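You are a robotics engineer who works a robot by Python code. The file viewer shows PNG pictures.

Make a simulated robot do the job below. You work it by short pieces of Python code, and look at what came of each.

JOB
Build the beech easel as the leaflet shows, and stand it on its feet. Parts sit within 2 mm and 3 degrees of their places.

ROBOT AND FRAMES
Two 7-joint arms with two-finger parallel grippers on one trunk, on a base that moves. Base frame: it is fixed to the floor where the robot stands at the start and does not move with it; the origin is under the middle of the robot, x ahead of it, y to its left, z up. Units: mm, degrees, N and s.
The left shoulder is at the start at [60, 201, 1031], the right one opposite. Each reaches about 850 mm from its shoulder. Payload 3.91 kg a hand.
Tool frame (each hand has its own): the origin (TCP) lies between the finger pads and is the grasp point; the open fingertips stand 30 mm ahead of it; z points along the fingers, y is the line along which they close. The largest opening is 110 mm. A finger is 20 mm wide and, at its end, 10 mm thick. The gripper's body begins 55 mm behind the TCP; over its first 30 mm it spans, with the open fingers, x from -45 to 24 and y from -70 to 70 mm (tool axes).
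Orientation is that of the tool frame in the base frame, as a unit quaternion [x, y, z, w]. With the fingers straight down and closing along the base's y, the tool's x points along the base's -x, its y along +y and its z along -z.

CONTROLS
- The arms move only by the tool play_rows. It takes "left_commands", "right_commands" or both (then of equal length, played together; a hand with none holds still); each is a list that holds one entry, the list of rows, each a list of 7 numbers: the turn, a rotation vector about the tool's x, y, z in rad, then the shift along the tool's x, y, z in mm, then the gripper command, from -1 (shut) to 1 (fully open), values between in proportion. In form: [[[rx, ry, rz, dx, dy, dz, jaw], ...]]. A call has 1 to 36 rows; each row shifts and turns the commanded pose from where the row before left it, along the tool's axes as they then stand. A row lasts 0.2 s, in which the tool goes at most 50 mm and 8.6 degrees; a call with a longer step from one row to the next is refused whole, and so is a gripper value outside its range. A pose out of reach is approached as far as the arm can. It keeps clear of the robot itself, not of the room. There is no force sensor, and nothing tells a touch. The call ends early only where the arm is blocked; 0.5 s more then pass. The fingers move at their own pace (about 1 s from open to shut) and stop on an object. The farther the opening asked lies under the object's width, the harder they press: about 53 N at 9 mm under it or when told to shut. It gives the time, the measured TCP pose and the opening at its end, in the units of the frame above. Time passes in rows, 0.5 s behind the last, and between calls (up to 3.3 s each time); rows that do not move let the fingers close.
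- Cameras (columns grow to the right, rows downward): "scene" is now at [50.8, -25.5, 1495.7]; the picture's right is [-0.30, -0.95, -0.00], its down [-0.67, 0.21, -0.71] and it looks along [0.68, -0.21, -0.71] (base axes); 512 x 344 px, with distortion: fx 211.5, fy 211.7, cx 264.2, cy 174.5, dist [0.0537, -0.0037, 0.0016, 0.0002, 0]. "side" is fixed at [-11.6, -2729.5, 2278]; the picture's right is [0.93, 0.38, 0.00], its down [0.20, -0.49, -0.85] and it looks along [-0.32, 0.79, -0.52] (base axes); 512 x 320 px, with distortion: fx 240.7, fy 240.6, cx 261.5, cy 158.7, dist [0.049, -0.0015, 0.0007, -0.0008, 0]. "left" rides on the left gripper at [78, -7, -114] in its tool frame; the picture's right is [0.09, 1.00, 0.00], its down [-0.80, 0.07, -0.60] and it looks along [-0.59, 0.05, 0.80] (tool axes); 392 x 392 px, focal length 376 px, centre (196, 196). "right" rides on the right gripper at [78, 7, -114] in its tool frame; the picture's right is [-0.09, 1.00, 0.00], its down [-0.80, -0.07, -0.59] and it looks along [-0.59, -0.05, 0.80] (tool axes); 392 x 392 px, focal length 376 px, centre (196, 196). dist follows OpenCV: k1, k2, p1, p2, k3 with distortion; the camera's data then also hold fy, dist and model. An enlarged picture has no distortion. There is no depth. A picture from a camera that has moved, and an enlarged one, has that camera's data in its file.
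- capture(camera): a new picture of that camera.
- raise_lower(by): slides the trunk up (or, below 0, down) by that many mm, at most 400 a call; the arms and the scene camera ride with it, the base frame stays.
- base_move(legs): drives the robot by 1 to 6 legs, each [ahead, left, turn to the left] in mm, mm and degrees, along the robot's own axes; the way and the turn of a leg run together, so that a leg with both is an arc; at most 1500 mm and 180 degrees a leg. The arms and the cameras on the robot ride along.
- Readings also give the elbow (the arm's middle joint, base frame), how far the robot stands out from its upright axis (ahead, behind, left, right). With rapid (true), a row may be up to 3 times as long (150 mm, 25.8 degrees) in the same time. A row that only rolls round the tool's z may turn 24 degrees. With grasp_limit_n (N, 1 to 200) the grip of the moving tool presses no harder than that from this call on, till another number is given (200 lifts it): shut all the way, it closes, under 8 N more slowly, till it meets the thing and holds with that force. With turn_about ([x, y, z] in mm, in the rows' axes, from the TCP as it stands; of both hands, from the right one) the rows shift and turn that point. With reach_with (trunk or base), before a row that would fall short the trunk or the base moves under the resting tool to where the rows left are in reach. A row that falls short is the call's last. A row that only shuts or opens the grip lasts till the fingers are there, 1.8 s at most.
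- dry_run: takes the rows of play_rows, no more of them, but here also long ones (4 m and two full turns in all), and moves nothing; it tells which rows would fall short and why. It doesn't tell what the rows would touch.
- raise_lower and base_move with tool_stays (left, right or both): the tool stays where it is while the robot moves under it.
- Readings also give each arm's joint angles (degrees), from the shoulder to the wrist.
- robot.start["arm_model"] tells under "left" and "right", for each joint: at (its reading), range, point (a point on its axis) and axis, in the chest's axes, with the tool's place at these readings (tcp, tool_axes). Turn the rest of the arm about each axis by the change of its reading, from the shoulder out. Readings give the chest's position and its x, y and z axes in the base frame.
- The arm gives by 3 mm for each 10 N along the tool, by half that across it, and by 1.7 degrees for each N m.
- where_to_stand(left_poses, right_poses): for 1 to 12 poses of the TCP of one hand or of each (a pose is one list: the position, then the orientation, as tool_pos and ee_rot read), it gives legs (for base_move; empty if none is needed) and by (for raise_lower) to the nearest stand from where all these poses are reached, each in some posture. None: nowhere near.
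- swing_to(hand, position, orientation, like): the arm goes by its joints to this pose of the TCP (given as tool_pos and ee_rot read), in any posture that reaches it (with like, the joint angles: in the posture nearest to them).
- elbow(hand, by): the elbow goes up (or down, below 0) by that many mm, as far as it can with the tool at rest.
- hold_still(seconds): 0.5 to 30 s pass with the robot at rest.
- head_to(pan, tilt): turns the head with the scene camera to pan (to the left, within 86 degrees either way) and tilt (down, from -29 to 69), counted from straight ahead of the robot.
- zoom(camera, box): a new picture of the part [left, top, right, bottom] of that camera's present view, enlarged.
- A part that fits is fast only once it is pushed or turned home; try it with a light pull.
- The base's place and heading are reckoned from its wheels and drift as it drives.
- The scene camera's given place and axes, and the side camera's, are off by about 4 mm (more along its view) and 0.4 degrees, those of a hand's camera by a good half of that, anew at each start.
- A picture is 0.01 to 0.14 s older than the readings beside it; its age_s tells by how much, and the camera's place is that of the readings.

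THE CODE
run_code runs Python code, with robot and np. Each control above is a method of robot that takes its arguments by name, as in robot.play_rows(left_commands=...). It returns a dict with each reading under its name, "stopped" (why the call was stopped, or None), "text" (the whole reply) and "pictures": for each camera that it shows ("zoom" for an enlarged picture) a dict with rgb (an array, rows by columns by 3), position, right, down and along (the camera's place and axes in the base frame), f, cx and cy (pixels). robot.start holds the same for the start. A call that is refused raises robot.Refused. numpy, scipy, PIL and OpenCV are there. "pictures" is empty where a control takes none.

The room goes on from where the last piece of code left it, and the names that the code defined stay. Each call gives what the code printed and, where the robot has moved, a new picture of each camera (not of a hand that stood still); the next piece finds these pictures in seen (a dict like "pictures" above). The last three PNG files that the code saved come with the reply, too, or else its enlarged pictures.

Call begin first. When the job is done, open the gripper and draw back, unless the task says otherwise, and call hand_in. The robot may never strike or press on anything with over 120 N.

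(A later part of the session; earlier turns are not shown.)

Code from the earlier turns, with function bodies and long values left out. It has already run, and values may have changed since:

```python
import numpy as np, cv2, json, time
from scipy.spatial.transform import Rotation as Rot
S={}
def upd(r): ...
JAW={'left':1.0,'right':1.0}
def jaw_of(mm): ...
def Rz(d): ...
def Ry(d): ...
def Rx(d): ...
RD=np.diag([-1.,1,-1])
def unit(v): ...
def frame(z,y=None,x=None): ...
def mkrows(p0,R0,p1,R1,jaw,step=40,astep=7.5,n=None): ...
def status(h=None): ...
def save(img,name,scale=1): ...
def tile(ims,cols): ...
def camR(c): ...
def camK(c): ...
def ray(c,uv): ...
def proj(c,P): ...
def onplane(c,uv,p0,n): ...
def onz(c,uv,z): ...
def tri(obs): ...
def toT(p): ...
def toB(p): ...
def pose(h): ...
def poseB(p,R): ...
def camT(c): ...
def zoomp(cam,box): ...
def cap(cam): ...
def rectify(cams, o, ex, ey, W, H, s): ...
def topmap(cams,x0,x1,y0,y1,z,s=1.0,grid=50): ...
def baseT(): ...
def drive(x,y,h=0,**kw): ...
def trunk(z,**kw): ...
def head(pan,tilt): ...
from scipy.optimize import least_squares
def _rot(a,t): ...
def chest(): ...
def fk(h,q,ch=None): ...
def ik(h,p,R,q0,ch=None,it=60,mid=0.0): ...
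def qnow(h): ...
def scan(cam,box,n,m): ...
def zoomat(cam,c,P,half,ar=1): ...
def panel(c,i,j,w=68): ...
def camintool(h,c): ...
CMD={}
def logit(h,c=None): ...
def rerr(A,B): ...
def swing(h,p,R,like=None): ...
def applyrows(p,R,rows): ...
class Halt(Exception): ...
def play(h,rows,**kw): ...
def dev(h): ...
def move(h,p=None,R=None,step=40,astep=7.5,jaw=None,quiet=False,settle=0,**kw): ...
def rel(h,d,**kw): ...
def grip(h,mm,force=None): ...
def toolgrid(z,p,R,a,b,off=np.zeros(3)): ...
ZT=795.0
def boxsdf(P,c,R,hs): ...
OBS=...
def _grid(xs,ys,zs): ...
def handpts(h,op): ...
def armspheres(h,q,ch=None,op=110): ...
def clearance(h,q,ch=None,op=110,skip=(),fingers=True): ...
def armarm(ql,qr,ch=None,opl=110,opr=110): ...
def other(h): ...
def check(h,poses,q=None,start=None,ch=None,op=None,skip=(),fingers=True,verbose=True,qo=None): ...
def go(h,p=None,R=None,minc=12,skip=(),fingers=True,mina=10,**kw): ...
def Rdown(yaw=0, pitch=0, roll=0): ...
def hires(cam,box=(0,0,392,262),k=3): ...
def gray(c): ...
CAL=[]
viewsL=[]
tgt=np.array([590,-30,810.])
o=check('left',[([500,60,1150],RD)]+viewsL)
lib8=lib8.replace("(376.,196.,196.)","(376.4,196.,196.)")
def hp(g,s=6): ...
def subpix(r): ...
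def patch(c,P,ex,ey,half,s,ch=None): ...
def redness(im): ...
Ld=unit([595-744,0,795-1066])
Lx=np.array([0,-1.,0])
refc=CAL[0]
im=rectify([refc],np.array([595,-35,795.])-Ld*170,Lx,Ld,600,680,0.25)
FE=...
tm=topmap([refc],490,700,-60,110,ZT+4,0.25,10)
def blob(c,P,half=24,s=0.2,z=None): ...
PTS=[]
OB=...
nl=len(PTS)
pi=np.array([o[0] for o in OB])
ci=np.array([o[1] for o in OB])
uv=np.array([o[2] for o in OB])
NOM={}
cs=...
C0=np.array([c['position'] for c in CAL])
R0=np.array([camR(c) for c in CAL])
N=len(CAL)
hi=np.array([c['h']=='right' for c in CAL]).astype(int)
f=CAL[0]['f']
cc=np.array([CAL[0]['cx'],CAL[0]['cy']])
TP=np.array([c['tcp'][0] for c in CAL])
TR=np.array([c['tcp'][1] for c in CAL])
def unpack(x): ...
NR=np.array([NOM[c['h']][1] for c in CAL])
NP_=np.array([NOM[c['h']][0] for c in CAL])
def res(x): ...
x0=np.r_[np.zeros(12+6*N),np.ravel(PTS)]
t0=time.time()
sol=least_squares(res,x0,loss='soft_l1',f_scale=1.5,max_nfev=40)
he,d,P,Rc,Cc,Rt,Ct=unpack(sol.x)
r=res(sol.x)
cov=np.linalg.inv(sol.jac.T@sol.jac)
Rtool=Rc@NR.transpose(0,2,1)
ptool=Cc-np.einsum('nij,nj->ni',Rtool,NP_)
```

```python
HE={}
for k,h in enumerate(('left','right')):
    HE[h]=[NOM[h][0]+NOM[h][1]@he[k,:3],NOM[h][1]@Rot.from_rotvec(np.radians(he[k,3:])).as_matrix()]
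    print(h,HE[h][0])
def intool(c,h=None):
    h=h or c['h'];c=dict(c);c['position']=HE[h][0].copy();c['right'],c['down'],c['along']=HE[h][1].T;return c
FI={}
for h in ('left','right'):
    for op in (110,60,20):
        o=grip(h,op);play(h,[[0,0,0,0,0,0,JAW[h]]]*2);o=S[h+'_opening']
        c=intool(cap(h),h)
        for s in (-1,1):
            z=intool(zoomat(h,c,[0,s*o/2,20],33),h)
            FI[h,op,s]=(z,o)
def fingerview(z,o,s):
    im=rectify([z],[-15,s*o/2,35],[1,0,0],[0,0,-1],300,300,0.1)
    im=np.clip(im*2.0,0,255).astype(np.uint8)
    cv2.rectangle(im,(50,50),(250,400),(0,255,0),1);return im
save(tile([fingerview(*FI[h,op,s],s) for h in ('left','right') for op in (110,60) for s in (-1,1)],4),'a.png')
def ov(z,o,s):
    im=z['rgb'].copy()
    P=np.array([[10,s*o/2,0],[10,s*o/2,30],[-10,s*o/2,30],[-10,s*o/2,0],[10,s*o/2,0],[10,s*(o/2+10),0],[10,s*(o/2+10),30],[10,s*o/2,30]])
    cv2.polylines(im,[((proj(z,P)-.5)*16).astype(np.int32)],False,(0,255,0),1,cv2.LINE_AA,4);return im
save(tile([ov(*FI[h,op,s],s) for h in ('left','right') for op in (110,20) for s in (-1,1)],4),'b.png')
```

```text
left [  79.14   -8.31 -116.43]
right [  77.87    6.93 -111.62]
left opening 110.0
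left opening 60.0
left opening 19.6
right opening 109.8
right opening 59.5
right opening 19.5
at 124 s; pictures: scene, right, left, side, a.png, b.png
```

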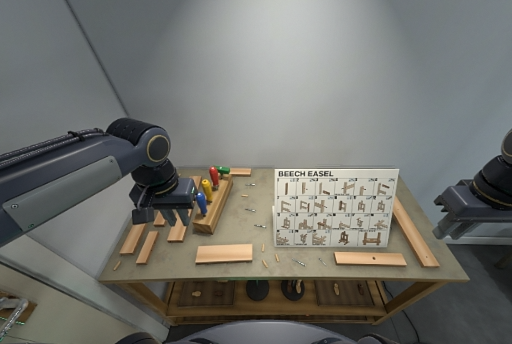

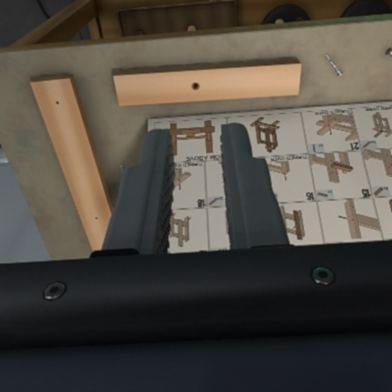

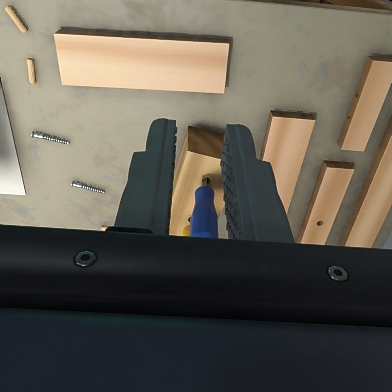

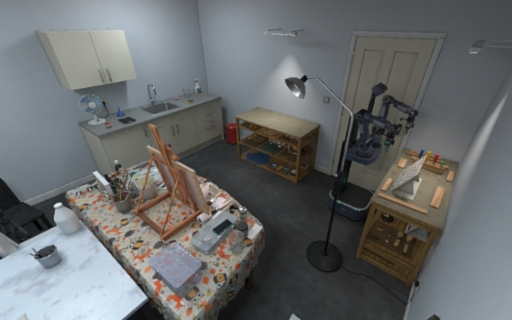

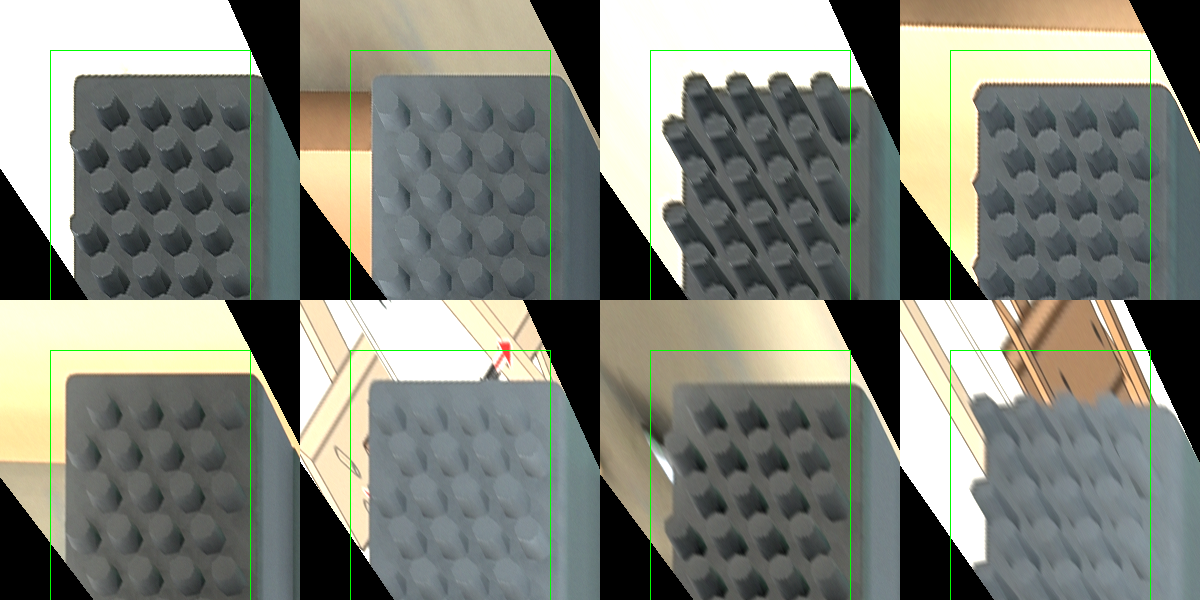

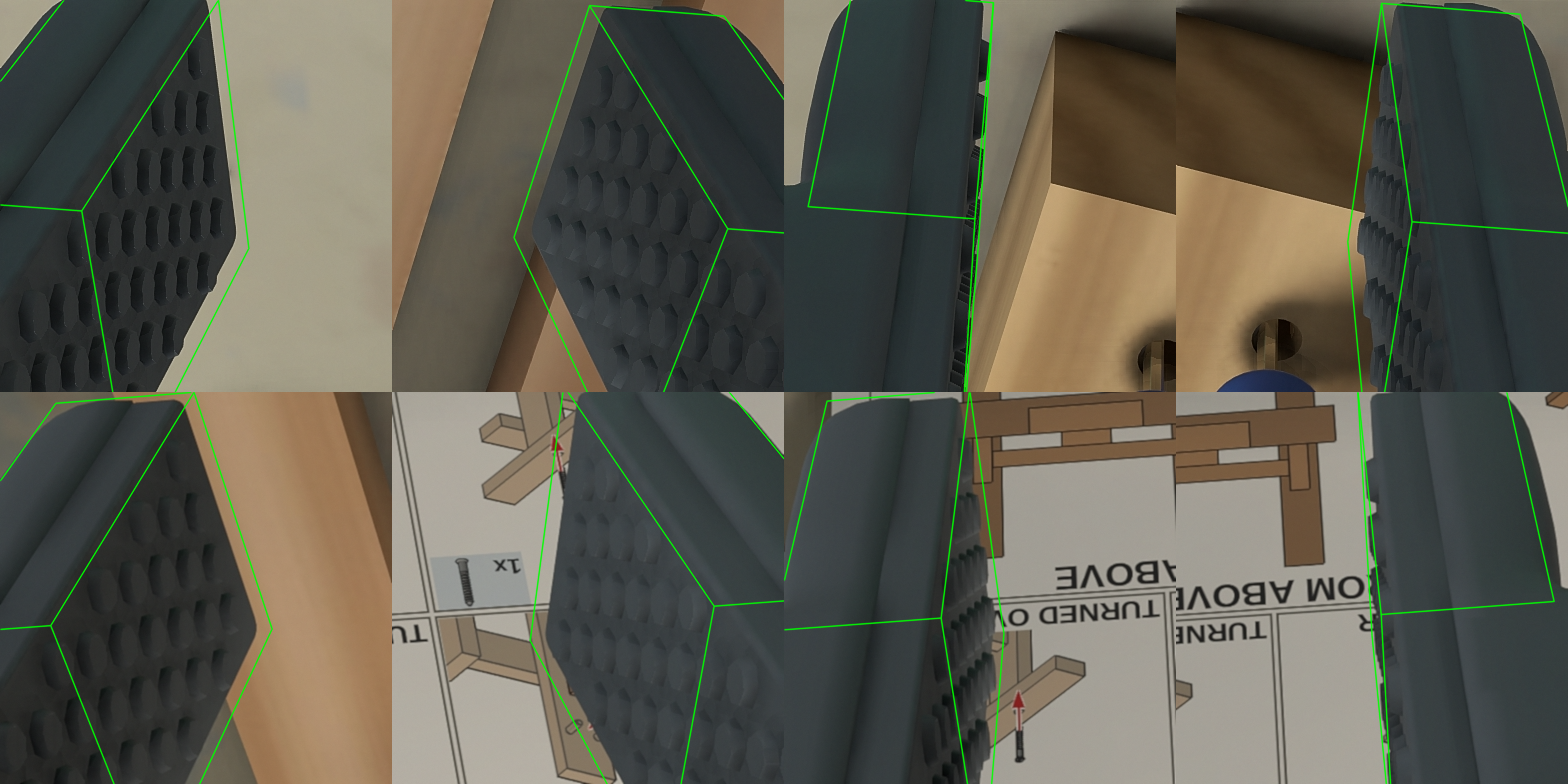

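```python
FP={'left':np.array([78.2,-8.4,-115.4]),'right':np.array([77.5,6.85,-110.6])}
def res2(x):
    he=x[:12].reshape(2,6)
    return np.r_[res(x),np.ravel([(NOM[h][0]+NOM[h][1]@he[k,:3]-FP[h])/[.3,.12,.4] for k,h in enumerate(('left','right'))])]
sol2=least_squares(res2,sol.x,loss='soft_l1',f_scale=1.5,max_nfev=15)
he,d,P,Rc,Cc,Rt,Ct=unpack(sol2.x);print(sol.cost,sol2.cost,P[nl:])
for k,h in enumerate(('left','right')):
    HE[h]=[NOM[h][0]+NOM[h][1]@he[k,:3],NOM[h][1]@Rot.from_rotvec(np.radians(he[k,3:])).as_matrix()]
    print(h,HE[h][0])
Rtool=Rc@NR.transpose(0,2,1);ptool=Cc-np.einsum('nij,nj->ni',Rtool,NP_)
import pickle
pickle.dump((HE,NOM),open('/workdir/he.pkl','wb'))
lib9=r'''
import pickle
HE,NOM=pickle.load(open('/workdir/he.pkl','rb'))
ZT=800.0
OBS['table']=(np.array([760,-64,ZT-400]),np.eye(3),np.array([270,616,400.]))
try: RLOG
except NameError: RLOG={'left':[],'right':[]}
def _log(h):
    q=qnow(h);L=RLOG[h]
    if L and np.abs(L[-1][0]-q).max()<0.25: return
    p,R=pose(h);pf,Rf,_,_=fk(h,q);cR=chest()[1]
    L.append((q,cR.T@(p-pf),cR.T@rerr(R,Rf)))
def upd(r):
    for k,v in r.items():
        if k not in ('pictures','text'): S[k]=v
    if 'left_tool_pos' in r:
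        _log('left');_log('right')
    return r
def fkb(h):
    q=qnow(h);pf,Rf,_,_=fk(h,q);L=RLOG[h];cR=chest()[1]
    Q=np.array([l[0] for l in L]);w=np.exp(-0.5*(((Q-q)/[25,25,25,25,50,50,90])**2).sum(1))+0.01
    b=(w@np.array([l[1] for l in L]))/w.sum();a=(w@np.array([l[2] for l in L]))/w.sum()
    return pf+cR@b,Rot.from_rotvec(np.radians(cR@a)).as_matrix()@Rf
def est(h,c=None):
    p1,R1=fkb(h);p2,R2=pose(h);P=[p1,p2];Rs=[R1,R2];w=[3.,1.];wr=[2.,1.]
    if c is not None:
        R3=camR(c)@NOM[h][1].T;P.append(c['position']-R1@NOM[h][0]);Rs.append(R3);w.append(1.2);wr.append(1.5)
    return np.average(P,0,w),Rot.from_matrix(Rs).mean(wr).as_matrix()
def setcam(c,p,R):
    h=c['h'];c=dict(c);c['position']=p+R@HE[h][0];c['right'],c['down'],c['along']=(R@HE[h][1]).T;c['tool']=(p,R);return c
def intool(c): return setcam(c,np.zeros(3),np.eye(3))
def look(h,box=(0,0,392,262),k=3):
    c=hires(h,box,k); return setcam(c,*est(h,c))
def camnow(h):
    p,R=est(h);return setcam({'h':h,'f':376.4,'cx':196.,'cy':196.},p,R)
def lookat(h,P,half=33,tool=False):
    c=camnow(h)
    uv=proj(intool(c) if tool else c,P);uv=np.clip(uv,half,392-half)
    z=zoomp(h,[uv[0]-half,uv[1]-half,uv[0]+half,uv[1]+half]);z['h']=h;z['cmd']=CMD[h]
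    return setcam(z,*est(h,z))
def dev(h):
    p,R=est(h); return p-CMD[h][0], rerr(R,CMD[h][1])
'''
open('/workdir/lib9.py','w').write(lib9);exec(lib9)
for i,c in enumerate(CAL):
    pf,Rf,_,_=fk(c['h'],c['q'],c['ch']);cR=c['ch'][1]
    RLOG[c['h']].append((c['q'],cR.T@(ptool[i]-pf),cR.T@rerr(Rtool[i],Rf)))
CALc=[setcam(c,ptool[i],Rtool[i]) for i,c in enumerate(CAL)]
save(tile([topmap([CALc[i]],510,620,30,140,ZT+20,0.2,10) for i in (0,10,12,18,22,9)],3),'a.png')
```

```text
166.20383084140238 167.5197631495564 [[590.95   2.74 804.48]
 [532.41  -3.94 804.94]
 [553.01 -47.65 804.88]]
left [  78.54   -8.37 -115.38]
right [  77.44    6.85 -110.58]
at 124 s; pictures: a.png
```

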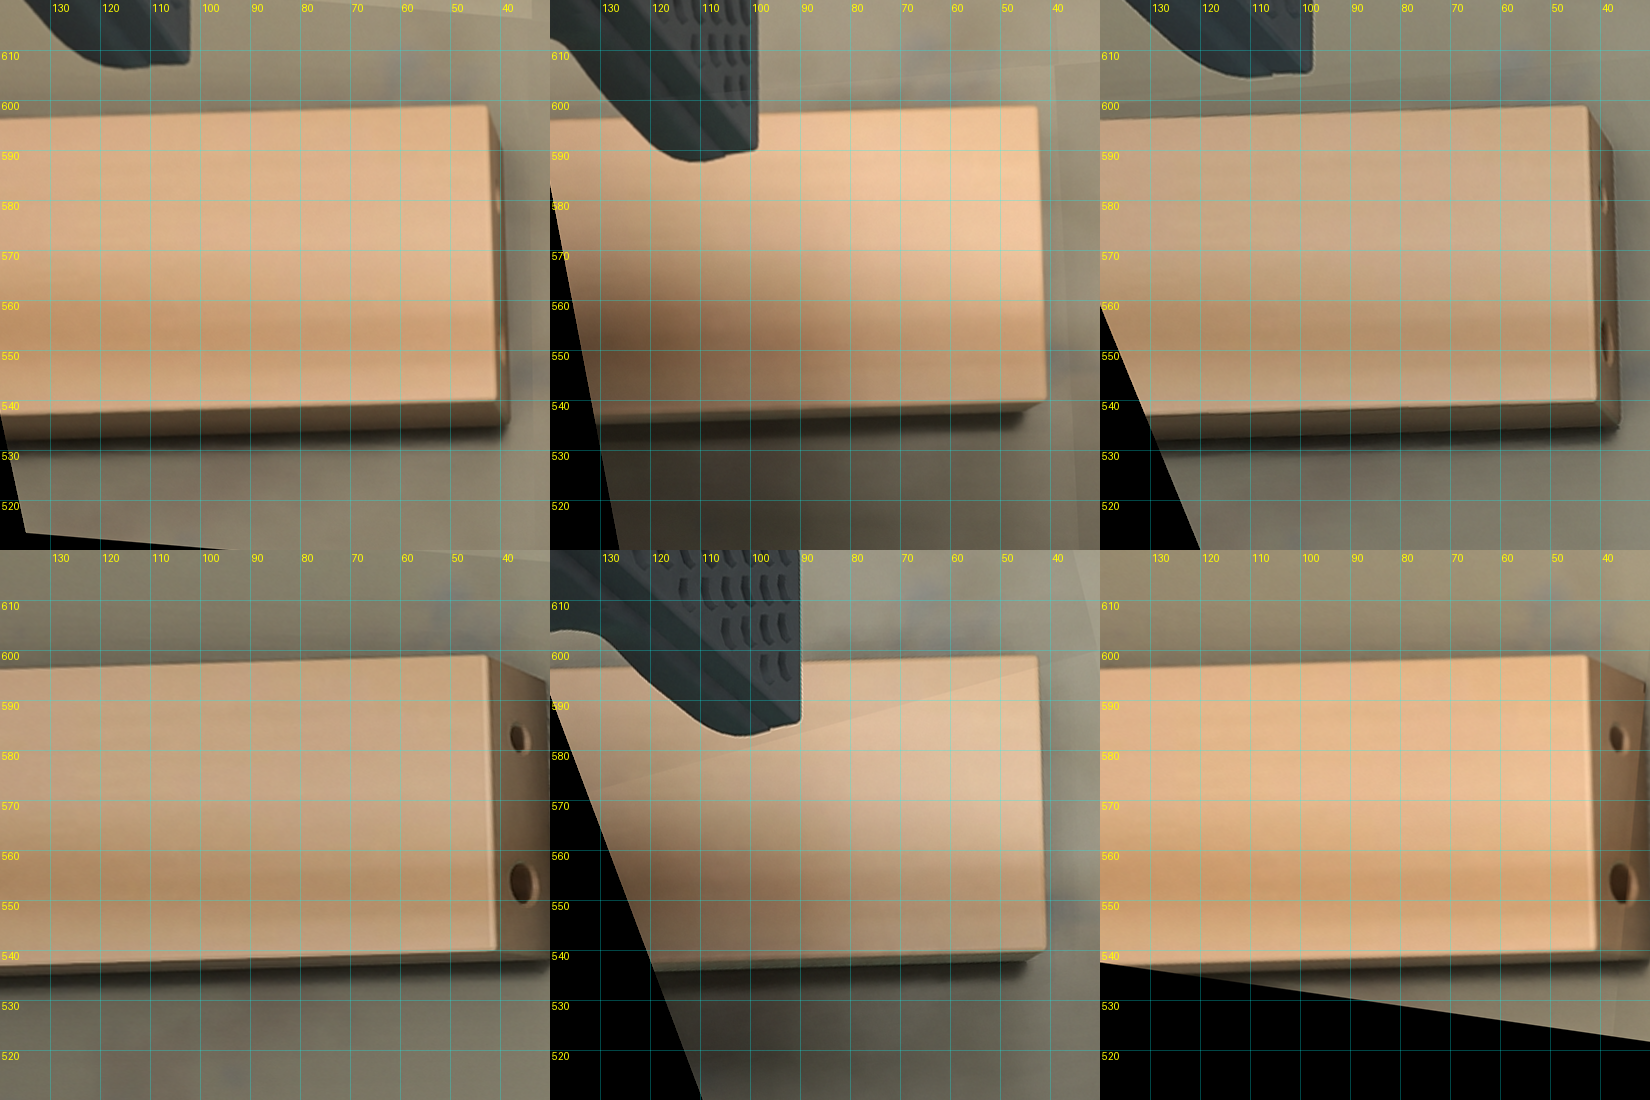

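```python
lib10=r'''
from scipy.ndimage import map_coordinates
def mul(A,B): return A[0]+A[1]@B[0],A[1]@B[1]
def inv(A): return -A[1].T@A[0],A[1].T
def app(A,P): return np.array(P,float)@A[1].T+A[0]
EX,EY,EZ=np.eye(3)
try: PARTS
except NameError:
  PARTS={'UL':[[-120,-28,0],[-100,28,340]],'UR':[[100,-28,0],[120,28,340]],'LR':[[-100,-10,80],[100,10,140]],'TR':[[-100,-10,290],[100,10,330]],
  'MA':[[-26,-28,80],[26,-10,460]],'LE':[[-150,-74,35],[150,-28,55]],'CL':[[-60,-60,410],[60,-28,430]],'FL':[[-130,-120,-20],[-90,120,0]],'FR':[[90,-120,-20],[130,120,0]]}
  HOLES={k:[] for k in PARTS}
def pbox(n): return np.array(PARTS[n],float)
def rayhit(o,P,lo,hi,eps=0.3):
    d=P-o;L=np.linalg.norm(d,axis=1);d=d/L[:,None];d=np.where(np.abs(d)<1e-9,1e-9,d)
    a=(lo-o)/d;b=(hi-o)/d;t0=np.minimum(a,b).max(1);t1=np.maximum(a,b).min(1)
    return (t0<t1-eps)&(t0<L-1.0)&(t1>0)
def gripboxes(h,op=None,m=1.0):
    o=(S[h+'_opening'] if op is None else op)/2
    B=[[[-10,o,0],[10,o+10,30]],[[-10,-o-10,0],[10,-o,30]],[[-11,o,-60],[11,o+14.5,0]],[[-11,-o-14.5,-60],[11,-o,0]],[[-25,-56,-105],[25,56,-54]],[[-45,-28,-100],[-24,28,-57]],[[-38,-38,-240],[38,38,-105]]]
    return [(np.array(a,float)-m,np.array(b,float)+m) for a,b in B]
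def occl():
    out=[]
    for h in ('left','right'):
        T=est(h);out+=[(T,a,b) for a,b in gripboxes(h)]
    return out
BEV=0.15
def samples(names,T,c,step=4,holes=True,boxes=None,edges=True,margin=2.5):
    o=app(inv(T),c['position']);P=[];D=[];K=[]
    bx={n:(boxes[n] if boxes else pbox(n)) for n in names}
    for n in names:
        lo,hi=bx[n]
        if edges:
          for a in range(3):
            b,d=(a+1)%3,(a+2)%3
            for sb in (0,1):
                for sd in (0,1):
                    p=np.zeros(3);p[b]=(lo,hi)[sb][b];p[d]=(lo,hi)[sd][d]
                    vb=(o[b]-p[b])*(2*sb-1);vd=(o[d]-p[d])*(2*sd-1)
                    if vb<=0 and vd<=0: continue
                    nn=max(3,int((hi[a]-lo[a])/step));Q=np.tile(p,(nn,1));Q[:,a]=np.linspace(lo[a]+margin,hi[a]-margin,nn)
                    Q[:,b]-=(2*sb-1)*BEV;Q[:,d]-=(2*sd-1)*BEV
                    P.append(Q);D.append(np.tile(np.eye(3)[a],(nn,1)));K+=[(n,a,sb,sd,vb>0 and vd>0)]*nn
        if holes:
            for ce,no,r in HOLES[n]:
                ce=np.array(ce,float);no=np.array(no,float)
                if unit(o-ce)@no<0.2: continue
                F=frame(no,y=np.roll(no,1));t=np.linspace(0,2*np.pi,16,endpoint=False)
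                P.append(ce+r*(np.outer(np.cos(t),F[:,0])+np.outer(np.sin(t),F[:,1])));D.append(np.outer(-np.sin(t),F[:,0])+np.outer(np.cos(t),F[:,1]));K+=[(n,-1,0,0,False)]*16
    if not P: return np.zeros((0,3)),np.zeros((0,3)),[]
    P=np.vstack(P);D=np.vstack(D);ok=np.ones(len(P),bool);kn=np.array([k[0] for k in K])
    for n in names:
        ok&=~(rayhit(o,P,*bx[n])&(kn!=n))
    W=app(T,P)
    for TT,lo,hi in c.get('occ',[]):
        Ti=inv(TT);ok&=~rayhit(app(Ti,c['position']),app(Ti,W),lo,hi,0)
    uv=proj(c,W);H,Wd=c['rgb'].shape[:2]
    ok&=(uv[:,0]>4)&(uv[:,0]<Wd-4)&(uv[:,1]>4)&(uv[:,1]<H-4)&((W-c['position'])@np.array(c['along'])>20)
    return P[ok],D[ok],[k for k,f in zip(K,ok) if f]
def feat(c):
    if '_f' not in c:
        f=cv2.GaussianBlur(c['rgb'].astype(np.float32),(0,0),0.9)
        s=f.sum(2)+30
        c['_f']=np.stack([np.log(s),8*(f[...,0]-f[...,1])/s,3*(f[...,1]-f[...,2])/s],0)
    return c['_f']
def findedges(c,W,Dw,rng,thr=0.02):
    uv=proj(c,W);t=proj(c,W+Dw*0.5)-uv;t/=np.linalg.norm(t,axis=1)[:,None]+1e-9;n=np.c_[-t[:,1],t[:,0]]
    ppm=c['f']/((W-c['position'])@np.array(c['along']))
    R=int(max(4,np.ceil(rng*np.median(ppm))))+1;s=np.arange(-R,R+.01,.5)
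    F=feat(c);pr=0
    for k in (-1.5,0,1.5):
        X=uv[:,None,:]+n[:,None,:]*s[None,:,None]+t[:,None,:]*k-.5
        pr=pr+np.stack([map_coordinates(f,[X[...,1],X[...,0]],order=1,mode='nearest') for f in F],0)/3
    g=np.linalg.norm(pr[:,:,2:]-pr[:,:,:-2],axis=0);s=s[1:-1]
    gw=np.minimum(g,0.25)**0.7*np.exp(-0.5*(s/R*1.2)**2)
    pk=np.zeros_like(g,bool);pk[:,1:-1]=(g[:,1:-1]>=g[:,2:])&(g[:,1:-1]>g[:,:-2])
    i=(gw*pk).argmax(1);ar=np.arange(len(i));ok=pk[ar,i]&(g[ar,i]>thr);i=np.clip(i,1,len(s)-2)
    a,b,d=g[ar,i-1],g[ar,i],g[ar,i+1];off=s[i]+0.25*(a-d)/np.minimum(a-2*b+d,-1e-9)
    return uv+n*off[:,None],n,ok,ppm,g[ar,i]
def fit(names,T,cams,rngs=(4,2,1,0.7),prior=None,dims=False,step=4,holes=True,edges=True,verbose=True,crease=0.5):
    # prior: sigmas (x,y,z mm; rx,ry,rz deg) in the frame of the cameras, about the given T
    if isinstance(names,str):names=[names]
    bx={n:pbox(n) for n in names};al=np.vstack(list(bx.values()));ce=app(T,(al.min(0)+al.max(0))/2)
    sg=np.array([20,20,20,8,8,8] if prior is None else prior,float);x=np.zeros(9 if dims else 6)
    def mk(x):
        Rr=Rot.from_rotvec(np.radians(x[3:6])).as_matrix();return ce+Rr@(T[0]-ce)+x[:3],Rr@T[1]
    b0=bx[names[0]].copy();m0=b0.mean(0);s0=b0[1]-b0[0]
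    for rng in rngs:
        ob=[];Tc=mk(x)
        if dims: bx[names[0]]=m0+(b0-m0)*(1+x[6:]/s0)
        for c in cams:
            P,D,K=samples(names,Tc,c,step,holes,bx,edges)
            if len(P)==0:continue
            e,n,ok,ppm,g=findedges(c,app(Tc,P),D@Tc[1].T,rng)
            w=np.array([crease if k[4] else 1. for k in K])*np.minimum(1,g/0.06)
            if dims:P=m0+(P-m0)/(1+x[6:]/s0)
            ob.append((c,P[ok],e[ok],n[ok],ppm[ok],w[ok]))
        def rs(x):
            Tc=mk(x);r=[]
            for c,P,e,n,ppm,w in ob:
                if dims:P=m0+(P-m0)*(1+x[6:]/s0)
                r.append(((proj(c,app(Tc,P))-e)*n).sum(1)/ppm*w)
            return np.concatenate(r)
        sc=max(0.12,rng/5)
        def ff(x):
            r=rs(x)/sc;r=np.sign(r)*np.sqrt(np.log1p(r*r))
            return np.r_[r*0.5,x[:6]/sg,x[6:]/3]
        so=least_squares(ff,x,max_nfev=25);x=so.x
    r=rs(x);Tn=mk(x)
    if verbose:
        sd=np.sqrt(np.diag(np.linalg.inv(so.jac.T@so.jac)))
        print('fit',names,'d',x[:6],'sd',sd[:6],'n',len(r),'med %.2f inl %.2f'%(np.median(abs(r)),np.mean(abs(r)<0.35)),('dims %s'%(s0+x[6:])) if dims else '')
    return Tn
def overlay(c,names,T,col=(0,255,0),im=None,step=3,scale=1):
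    if isinstance(names,str):names=[names]
    if im is None:
        im=c['rgb'].copy()
        if scale!=1: im=cv2.resize(im,None,fx=scale,fy=scale,interpolation=cv2.INTER_CUBIC)
    P,D,K=samples(names,T,c,step)
    if len(P):
        for u in proj(c,app(T,P))*scale-.5: cv2.circle(im,tuple((u*16).astype(int).tolist()),14,col,-1,cv2.LINE_AA,4)
    return im
_look=look;_lookat=lookat
def look(h,box=(0,0,392,262),k=3):
    c=_look(h,box,k);c['occ']=[(c['tool'],a,b) for a,b in gripboxes(h)]+[(est(other(h)),a,b) for a,b in gripboxes(other(h),m=2.5)];c['other']=est(other(h));return c
def lookat(h,P,half=33,tool=False):
    c=_lookat(h,P,half,tool);c['occ']=[(c['tool'],a,b) for a,b in gripboxes(h)]+[(est(other(h)),a,b) for a,b in gripboxes(other(h),m=2.5)];c['other']=est(other(h));return c
def place(n,center,R): return np.array(center,float)-R@pbox(n).mean(0),R
def axes(X=None,Y=None,Z=None):
    if X is None:X=np.cross(Y,Z)
    if Y is None:Y=np.cross(Z,X)
    if Z is None:Z=np.cross(X,Y)
    u,s,vt=np.linalg.svd(np.column_stack([X,Y,Z]).astype(float));return u@vt
def hd(a): return np.array([np.cos(np.radians(a)),np.sin(np.radians(a)),0])
FLAT=[20,20,0.7,0.1,0.1,8]
def aim(h,tgt,R,d=330,up=0.25):
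    dr=unit(HE[h][1][:,2]-up*HE[h][1][:,1]);return np.array(tgt,float)-R@(HE[h][0]+dr*d)
'''
open('/workdir/lib10.py','w').write(lib10);exec(lib10)
grip('left',110);grip('right',110)
SV=[]
for tgt,R,d in [([570,150,810],Rdown(0,-15),420),([640,400,810],Rdown(0,-10),480),([830,400,810],Rdown(0,-5),500),([800,100,810],Rdown(0,-5),520)]:
    go('left',aim('left',tgt,R,d),R,settle=2);SV.append(look('left'))
save(tile(SV,2),'a.png',0.7)
save(topmap(SV[::-1],480,1060,-60,600,ZT,0.5,20),'b.png')
```

```text
left opening 110.0
right opening 110.1
left cmd [ 562.2   143.97 1094.51] err [-0.45  0.83  1.86] ang [-0.    0.19 -0.25] open 110.0
left cmd [ 594.6   391.91 1151.33] err [-0.92 -0.99  0.86] ang [-0.09  0.1  -0.18] open 110.0
left cmd [ 749.06  391.23 1165.15] err [ 0.45 -3.45 -0.82] ang [ 0.19  0.   -0.08] open 110.0
left cmd [ 713.09   90.54 1184.22] err [-0.57 -1.02 -0.88] ang [ 0.35  0.   -0.04] open 110.0
at 135 s; pictures: scene, right, left, side, a.png, b.png
```

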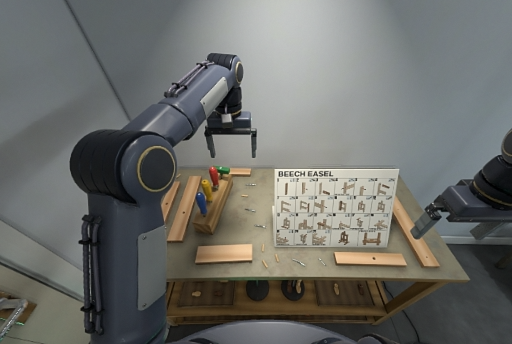

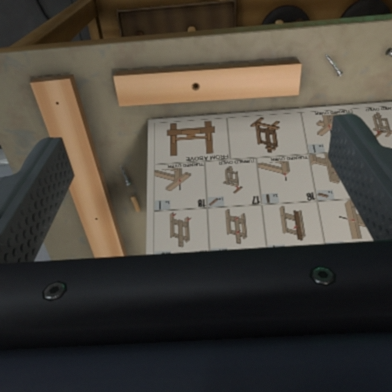

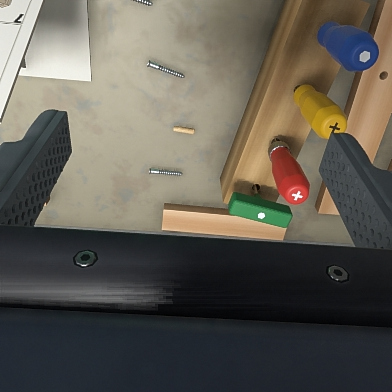

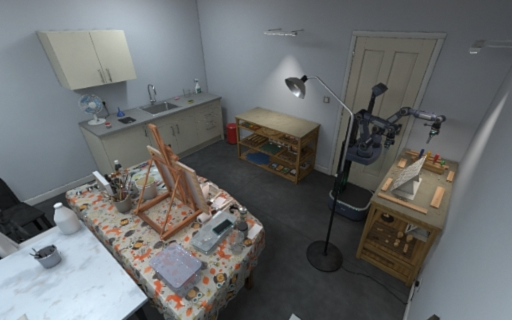

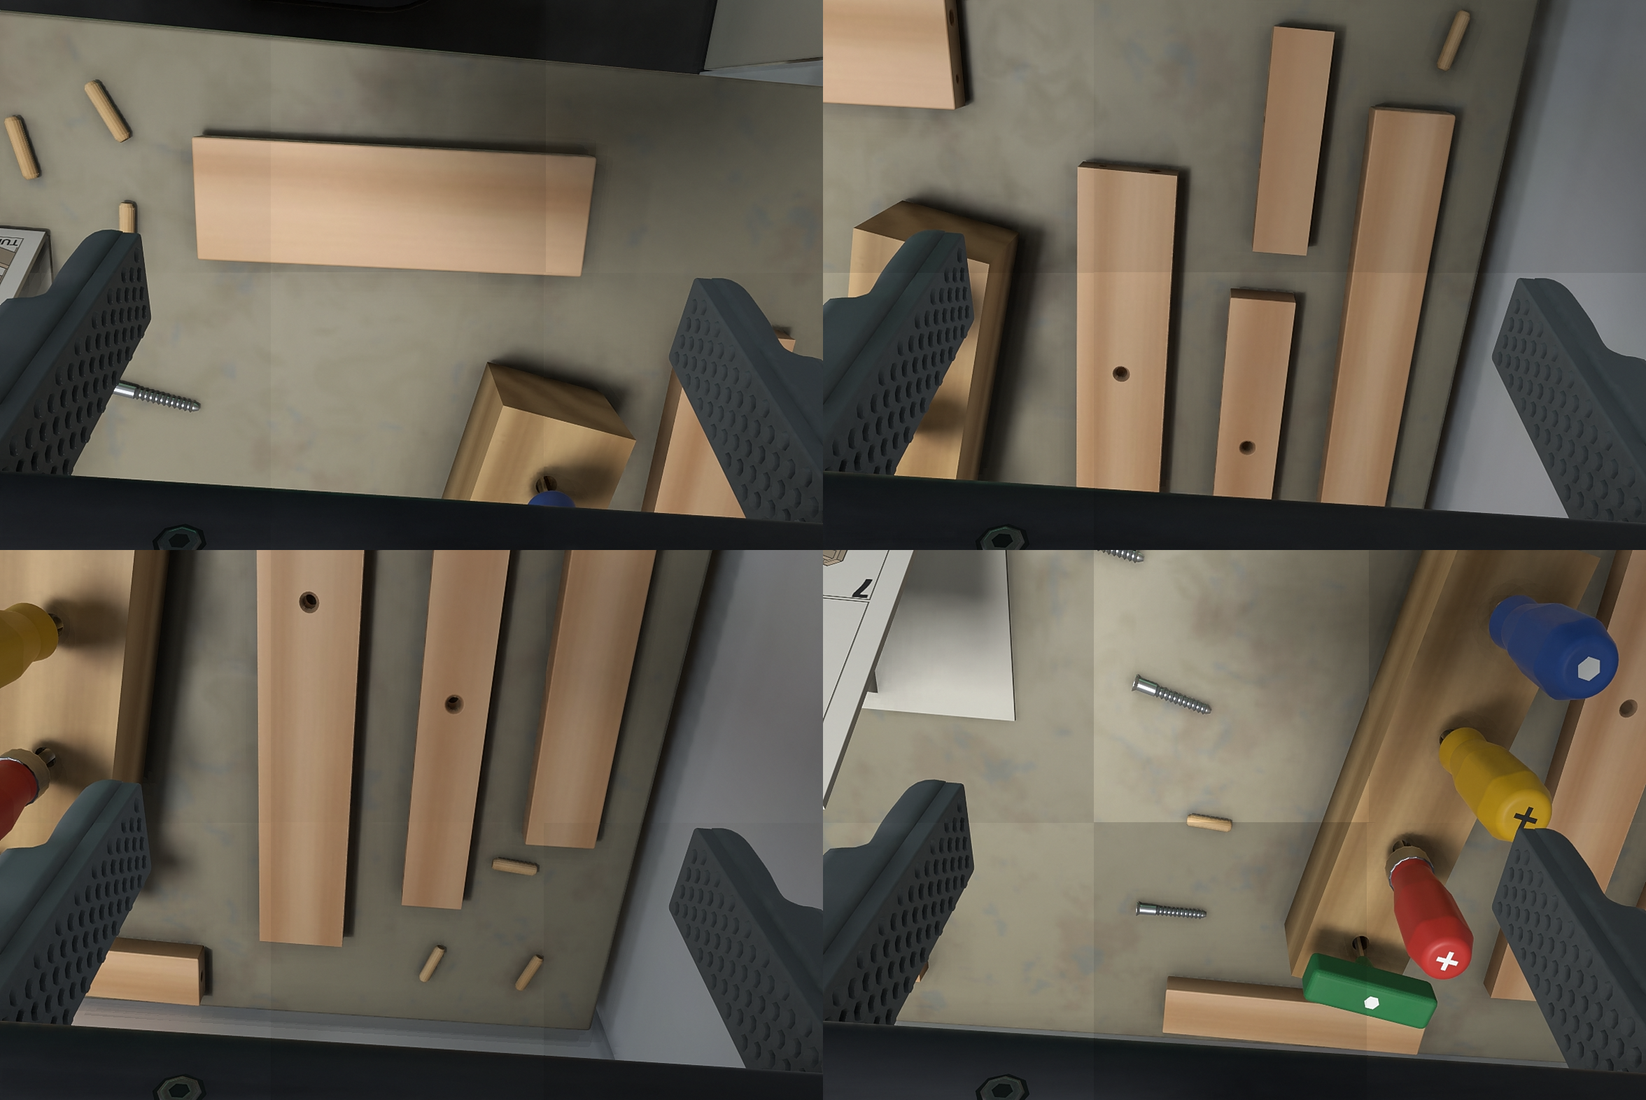

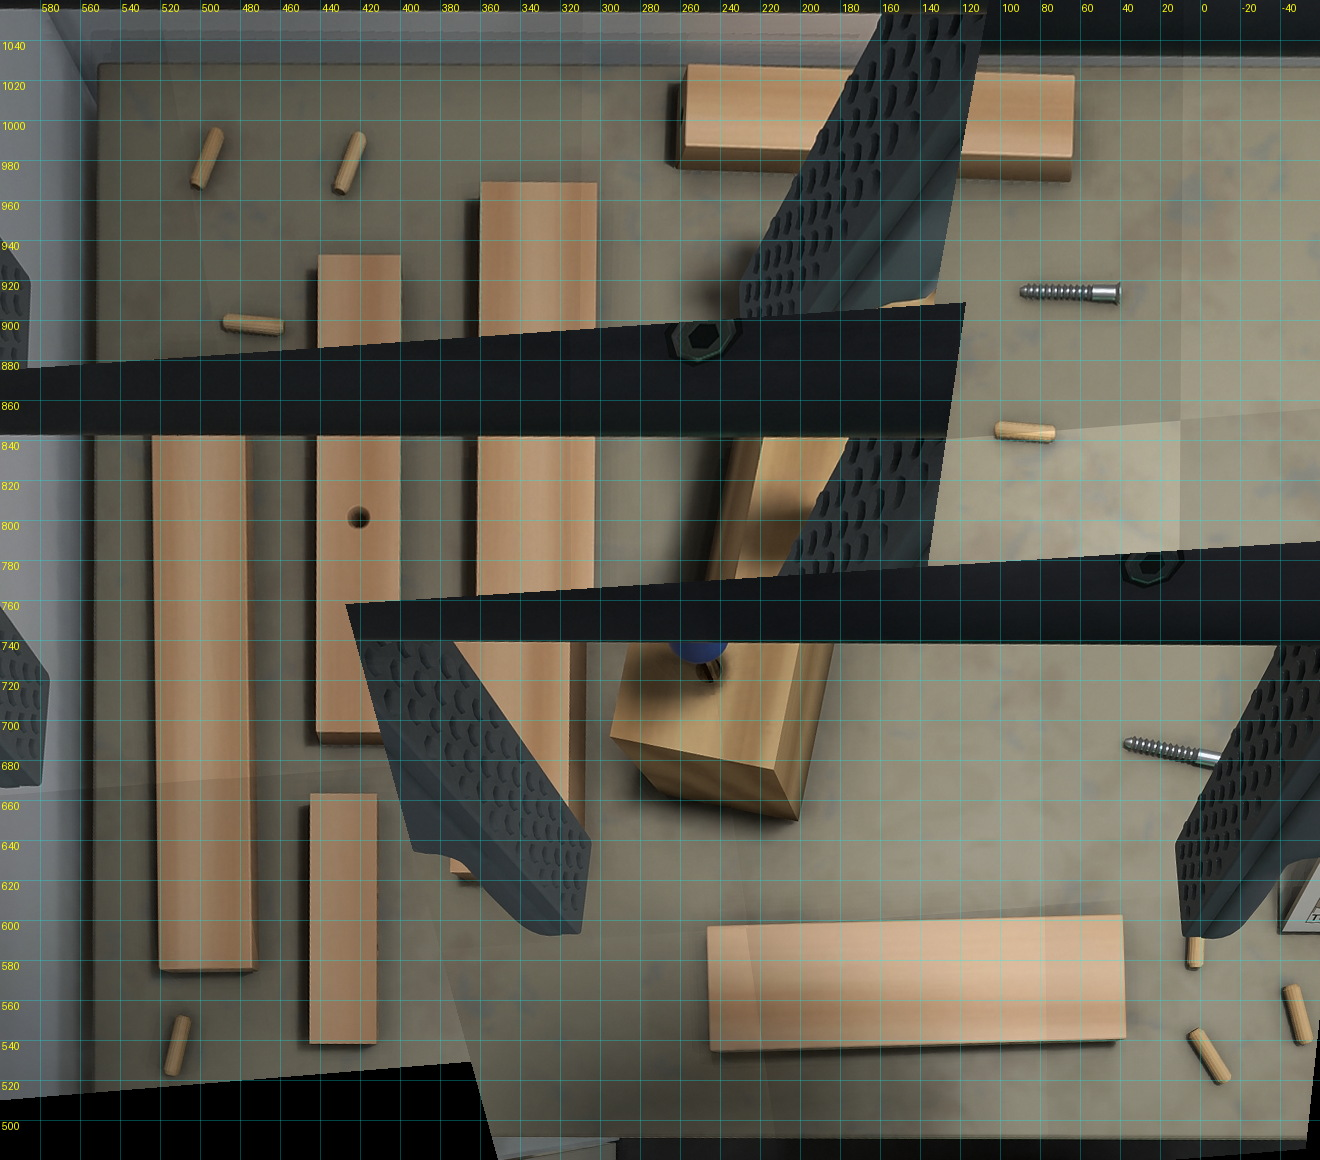

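```python
W={}
W['LR']=place('LR',[567,140,810],axes(Y=EZ,Z=hd(1.7)))
W['UR']=place('UR',[787,333,810],axes(X=EZ,Z=hd(-0.5)))
W['FL']=place('FL',[804,421,810],axes(Z=-EZ,Y=hd(180)))
W['LE']=place('LE',[722,497,810],axes(Z=EZ,X=hd(0.8)))
W['CL']=place('CL',[598,427,810],axes(Z=EZ,X=hd(180)))
W['TR']=place('TR',[995,163,810],axes(Y=EZ,Z=hd(-1.5)))
for n in W:
    W[n]=fit(n,W[n],SV+(CALc if n=='LR' else []) if n!='LR' else SV+[CALc[i] for i in (0,9,10,18,22)],rngs=(6,3,1.5,0.8,0.8),prior=[20,20,1,.1,.1,8],dims=True)
    print(n,app(W[n],pbox(n).mean(0)),np.degrees(np.arctan2(W[n][1][1],W[n][1][0])))
ims=[]
for c in SV:
    im=None
    for n in W: im=overlay(c,n,W[n],im=im)
    ims.append(im)
save(tile(ims,2),'a.png',0.7)
print('UR csk',app(inv(W['UR']),tri([(SV[1],np.array([1121-823,373])/.7),(SV[2],np.array([309,602-550])/.7)])[0]))
print('F csk',app(inv(W['FL']),tri([(SV[1],np.array([1247-823,447])/.7),(SV[2],np.array([453.5,704-550])/.7)])[0]))
```

```text
fit ['LR'] d [-0.51  1.37  0.65 -0.08  0.1  -0.01] sd [0.03 0.06 0.14 0.07 0.08 0.02] n 748 med 0.05 inl 0.89 dims [199.97  19.07  59.83]
LR [566.49 141.37 810.65] [91.69 36.93  1.69]
fit ['UR'] d [ 0.28  1.38  1.53 -0.11 -0.07 -0.03] sd [0.09 0.02 0.1  0.1  0.05 0.01] n 502 med 0.10 inl 0.89 dims [ 19.52  55.98 339.08]
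UR [787.28 334.38 811.53] [122.44 -90.53  -0.53]
fit ['FL'] d [ 1.48 -1.25 -0.01  0.08  0.02 -0.27] sd [0.27 0.07 0.52 0.1  0.1  0.03] n 283 med 0.14 inl 0.91 dims [ 40.02 235.99  17.93]
FL [805.48 419.75 809.99] [-90.27 179.73 101.1 ]
fit ['LE'] d [ 3.21  0.01 -0.17  0.    0.02 -0.12] sd [0.26 0.24 0.99 0.1  0.1  0.03] n 346 med 0.07 inl 0.98 dims [304.01  46.02   1.31]
LE [725.21 497.01 809.83] [ 0.68 90.68 -8.34]
fit ['CL'] d [ 0.43  0.01  0.02  0.02 -0.   -0.16] sd [0.18 0.11 1.   0.1  0.1  0.07] n 126 med 0.03 inl 0.98 dims [120.72  32.63  17.55]
CL [598.43 427.01 810.02] [179.84 -90.16 -94.69]
fit ['TR'] d [-3.8   0.13 -0.04  0.01 -0.01 -0.34] sd [0.53 0.12 0.59 0.1  0.1  0.08] n 142 med 0.08 inl 0.82 dims [198.51  18.68  38.76]
TR [991.2  163.13 809.96] [  88.16 -113.89   -1.84]
UR csk [116.63   0.31 125.82]
F csk [-109.01   15.12  -18.73]
at 135 s; pictures: a.png
```

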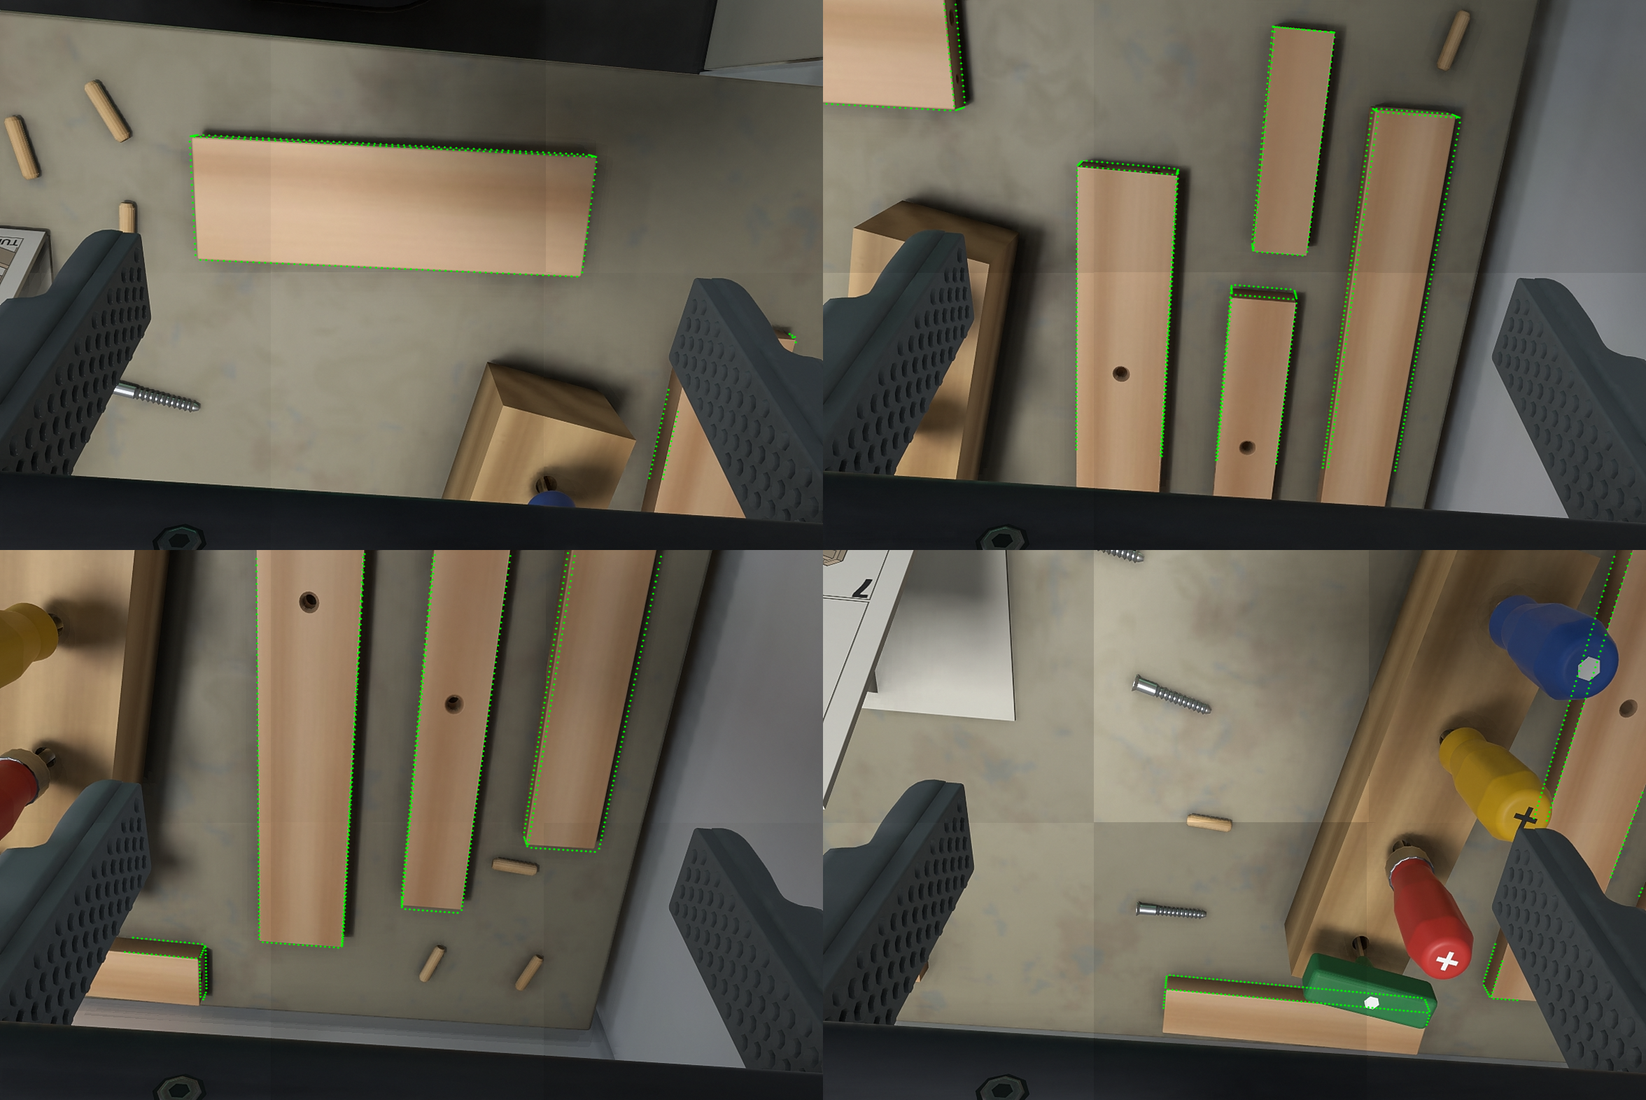

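```python
lib11=r'''
HELD={'left':None,'right':None}
def fine(h,p,R=None,tol=0.6,n=2,step=15,verbose=False):
    # go so that the estimated pose (not the command) is at p,R; only in free air
    R=CMD[h][1] if R is None else R
    move(h,p,R,step=step,quiet=True,settle=2)
    for i in range(n):
        pe,Re=est(h);e=np.array(p)-pe;a=rerr(R,Re)
        if np.linalg.norm(e)<tol and np.linalg.norm(a)<0.25:break
        move(h,CMD[h][0]+e*0.8,Rot.from_rotvec(np.radians(a*0.7)).as_matrix()@CMD[h][1],quiet=True,settle=2)
    if verbose: print('fine err',est(h)[0]-p,rerr(est(h)[1],R))
def topgrasp(n,T,long_axis,along,yawhint,tipz=1.5):
    # tool pose for a part lying flat; 'along' is the place along its long axis in easel coordinates
    c=pbox(n).mean(0);c[long_axis]=along;P=app(T,c);L=T[1][:,long_axis].copy();L[2]=0;L=unit(L)
    if L@(Rdown(yawhint)[:,0])<0:L=-L
    return np.array([P[0],P[1],ZT+30+tipz]),frame([0,0,-1],x=L)
def pickflat(h,n,long_axis,along,yawhint,op,up=60,**kw):
    p,R=topgrasp(n,W[n],long_axis,along,yawhint,**kw)
    go(h,p+[0,0,up],R,jaw=op,quiet=True)
    fine(h,p+[0,0,28],R)
    rel(h,[0,0,-28],step=12,settle=1)
    o=grip(h,0);play(h,[[0,0,0,0,0,0,-1]]);print('dev',dev(h))
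    HELD[h]=(n,mul(inv(est(h)),W[n]))
    return o
def toolfor(h,T): return mul(T,inv(HELD[h][1]))
def heldW(h): return mul(est(h),HELD[h][1])
def lower(h,maxd,stop=1.6,step=1.5,dirn=(0,0,-1),verbose=False):
    # creep along dirn till the arm gives by 'stop' mm; returns travel and give
    d=unit(dirn);e0=dev(h)[0]@d;t=0
    while t<maxd-1e-6:
        s=min(step,maxd-t);play(h,[[0,0,0,*map(float,CMD[h][1].T@d*s),JAW[h]],[0,0,0,0,0,0,JAW[h]]]);t+=s
        g=e0-dev(h)[0]@d
        if verbose:print('  t %.1f give %.2f'%(t,g),dev(h)[0],dev(h)[1])
        if g>stop:break
    return t,g
'''
open('/workdir/lib11.py','w').write(lib11);exec(lib11)
OBS['block']=(np.array([793,210,840.]),Rz(-11.5),np.array([140,38,42.]))
OBS['tools']=(np.array([793,210,920.]),Rz(-11.5),np.array([125,17,105.]))
go('left',[560,140,1150],RD)
go('left',[560,140,1000],Rdown(-90))
pickflat('left','LR',0,0,-90,85)
rel('left',[0,0,25],step=12)
```

```text
left cmd [ 560.  140. 1150.] err [-3.2   1.41  0.22] ang [-0.11  0.08 -0.07] open 110.0
left cmd [ 560.  140. 1000.] err [ 1.46  0.01 -0.53] ang [ 0.22 -0.   -0.04] open 110.0
left cmd [566.56 141.12 831.06] err [-0.18  0.41  0.45] ang [-0.15 -0.06  0.02] open 85.0
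left opening 59.2
dev (array([-0.77, -0.39,  0.15]), array([-0.09,  0.12,  0.09]))
left cmd [566.56 141.12 856.06] err [-1.76 -0.19  0.36] ang [-0.04  0.17 -0.08] open 59.2
at 147 s; pictures: scene, left, side
```

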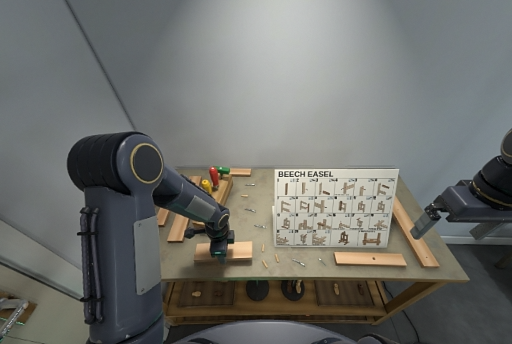

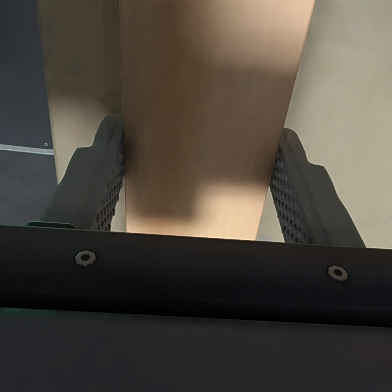

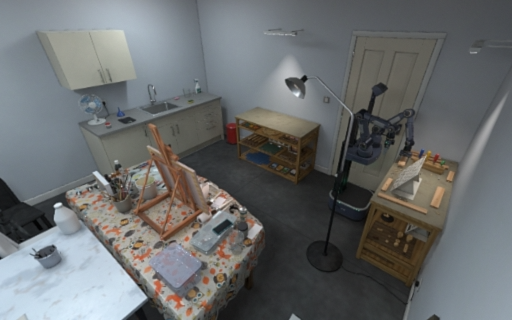

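```python
Tn=place('LR',[560,275,810.3],axes(Y=EZ,Z=hd(0)))
p,R=toolfor('left',Tn)
go('left',p+[0,0,25],R,step=25)
fine('left',p+[0,0,3],R)
print(lower('left',9,stop=4,step=1,verbose=True))
rel('left',[0,0,4.5])
grip('left',85);W['LR']=Tn;HELD['left']=None
rel('left',[0,0,120],step=25)
c=look('left');W['LR']=fit('LR',W['LR'],[c],prior=FLAT)
```

```text
left cmd [559.25 274.35 855.85] err [-0.22 -0.99 -0.71] ang [ 0.36 -0.27 -0.09] open 59.2
  t 1.0 give -0.78 [-0.68  0.46 -0.45] [-0.02  0.07 -0.13]
  t 2.0 give -0.52 [-0.71  0.6  -0.19] [-0.02  0.09 -0.08]
  t 3.0 give -0.32 [ 0.18 -0.7   0.01] [ 0.06  0.01 -0.12]
  t 4.0 give 0.48 [0.11 0.03 0.81] [-0.02 -0.08 -0.01]
  t 5.0 give 1.34 [ 0.1  -0.24  1.67] [ 0.01 -0.22 -0.04]
  t 6.0 give 3.07 [-0.19 -0.01  3.4 ] [ 0.02 -0.23 -0.04]
  t 7.0 give 4.02 [-0.09 -0.01  4.35] [ 0.04 -0.25 -0.07]
(7, np.float64(4.01640255677512))
left cmd [560.96 274.79 831.55] err [-0.22 -1.53  0.31] ang [ 0.06 -0.18 -0.09] open 59.2
left opening 85.4
left cmd [560.96 274.79 951.55] err [-1.64 -1.16 -0.33] ang [ 0.08 -0.19 -0.03] open 85.4
fit ['LR'] d [ 0.63 -0.78 -0.51  0.01  0.    0.17] sd [0.05 0.23 0.27 0.1  0.1  0.05] n 85 med 0.02 inl 1.00
at 158 s; pictures: scene, left, side, 436_zoom.png, 437_zoom.png, 438_zoom.png
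```

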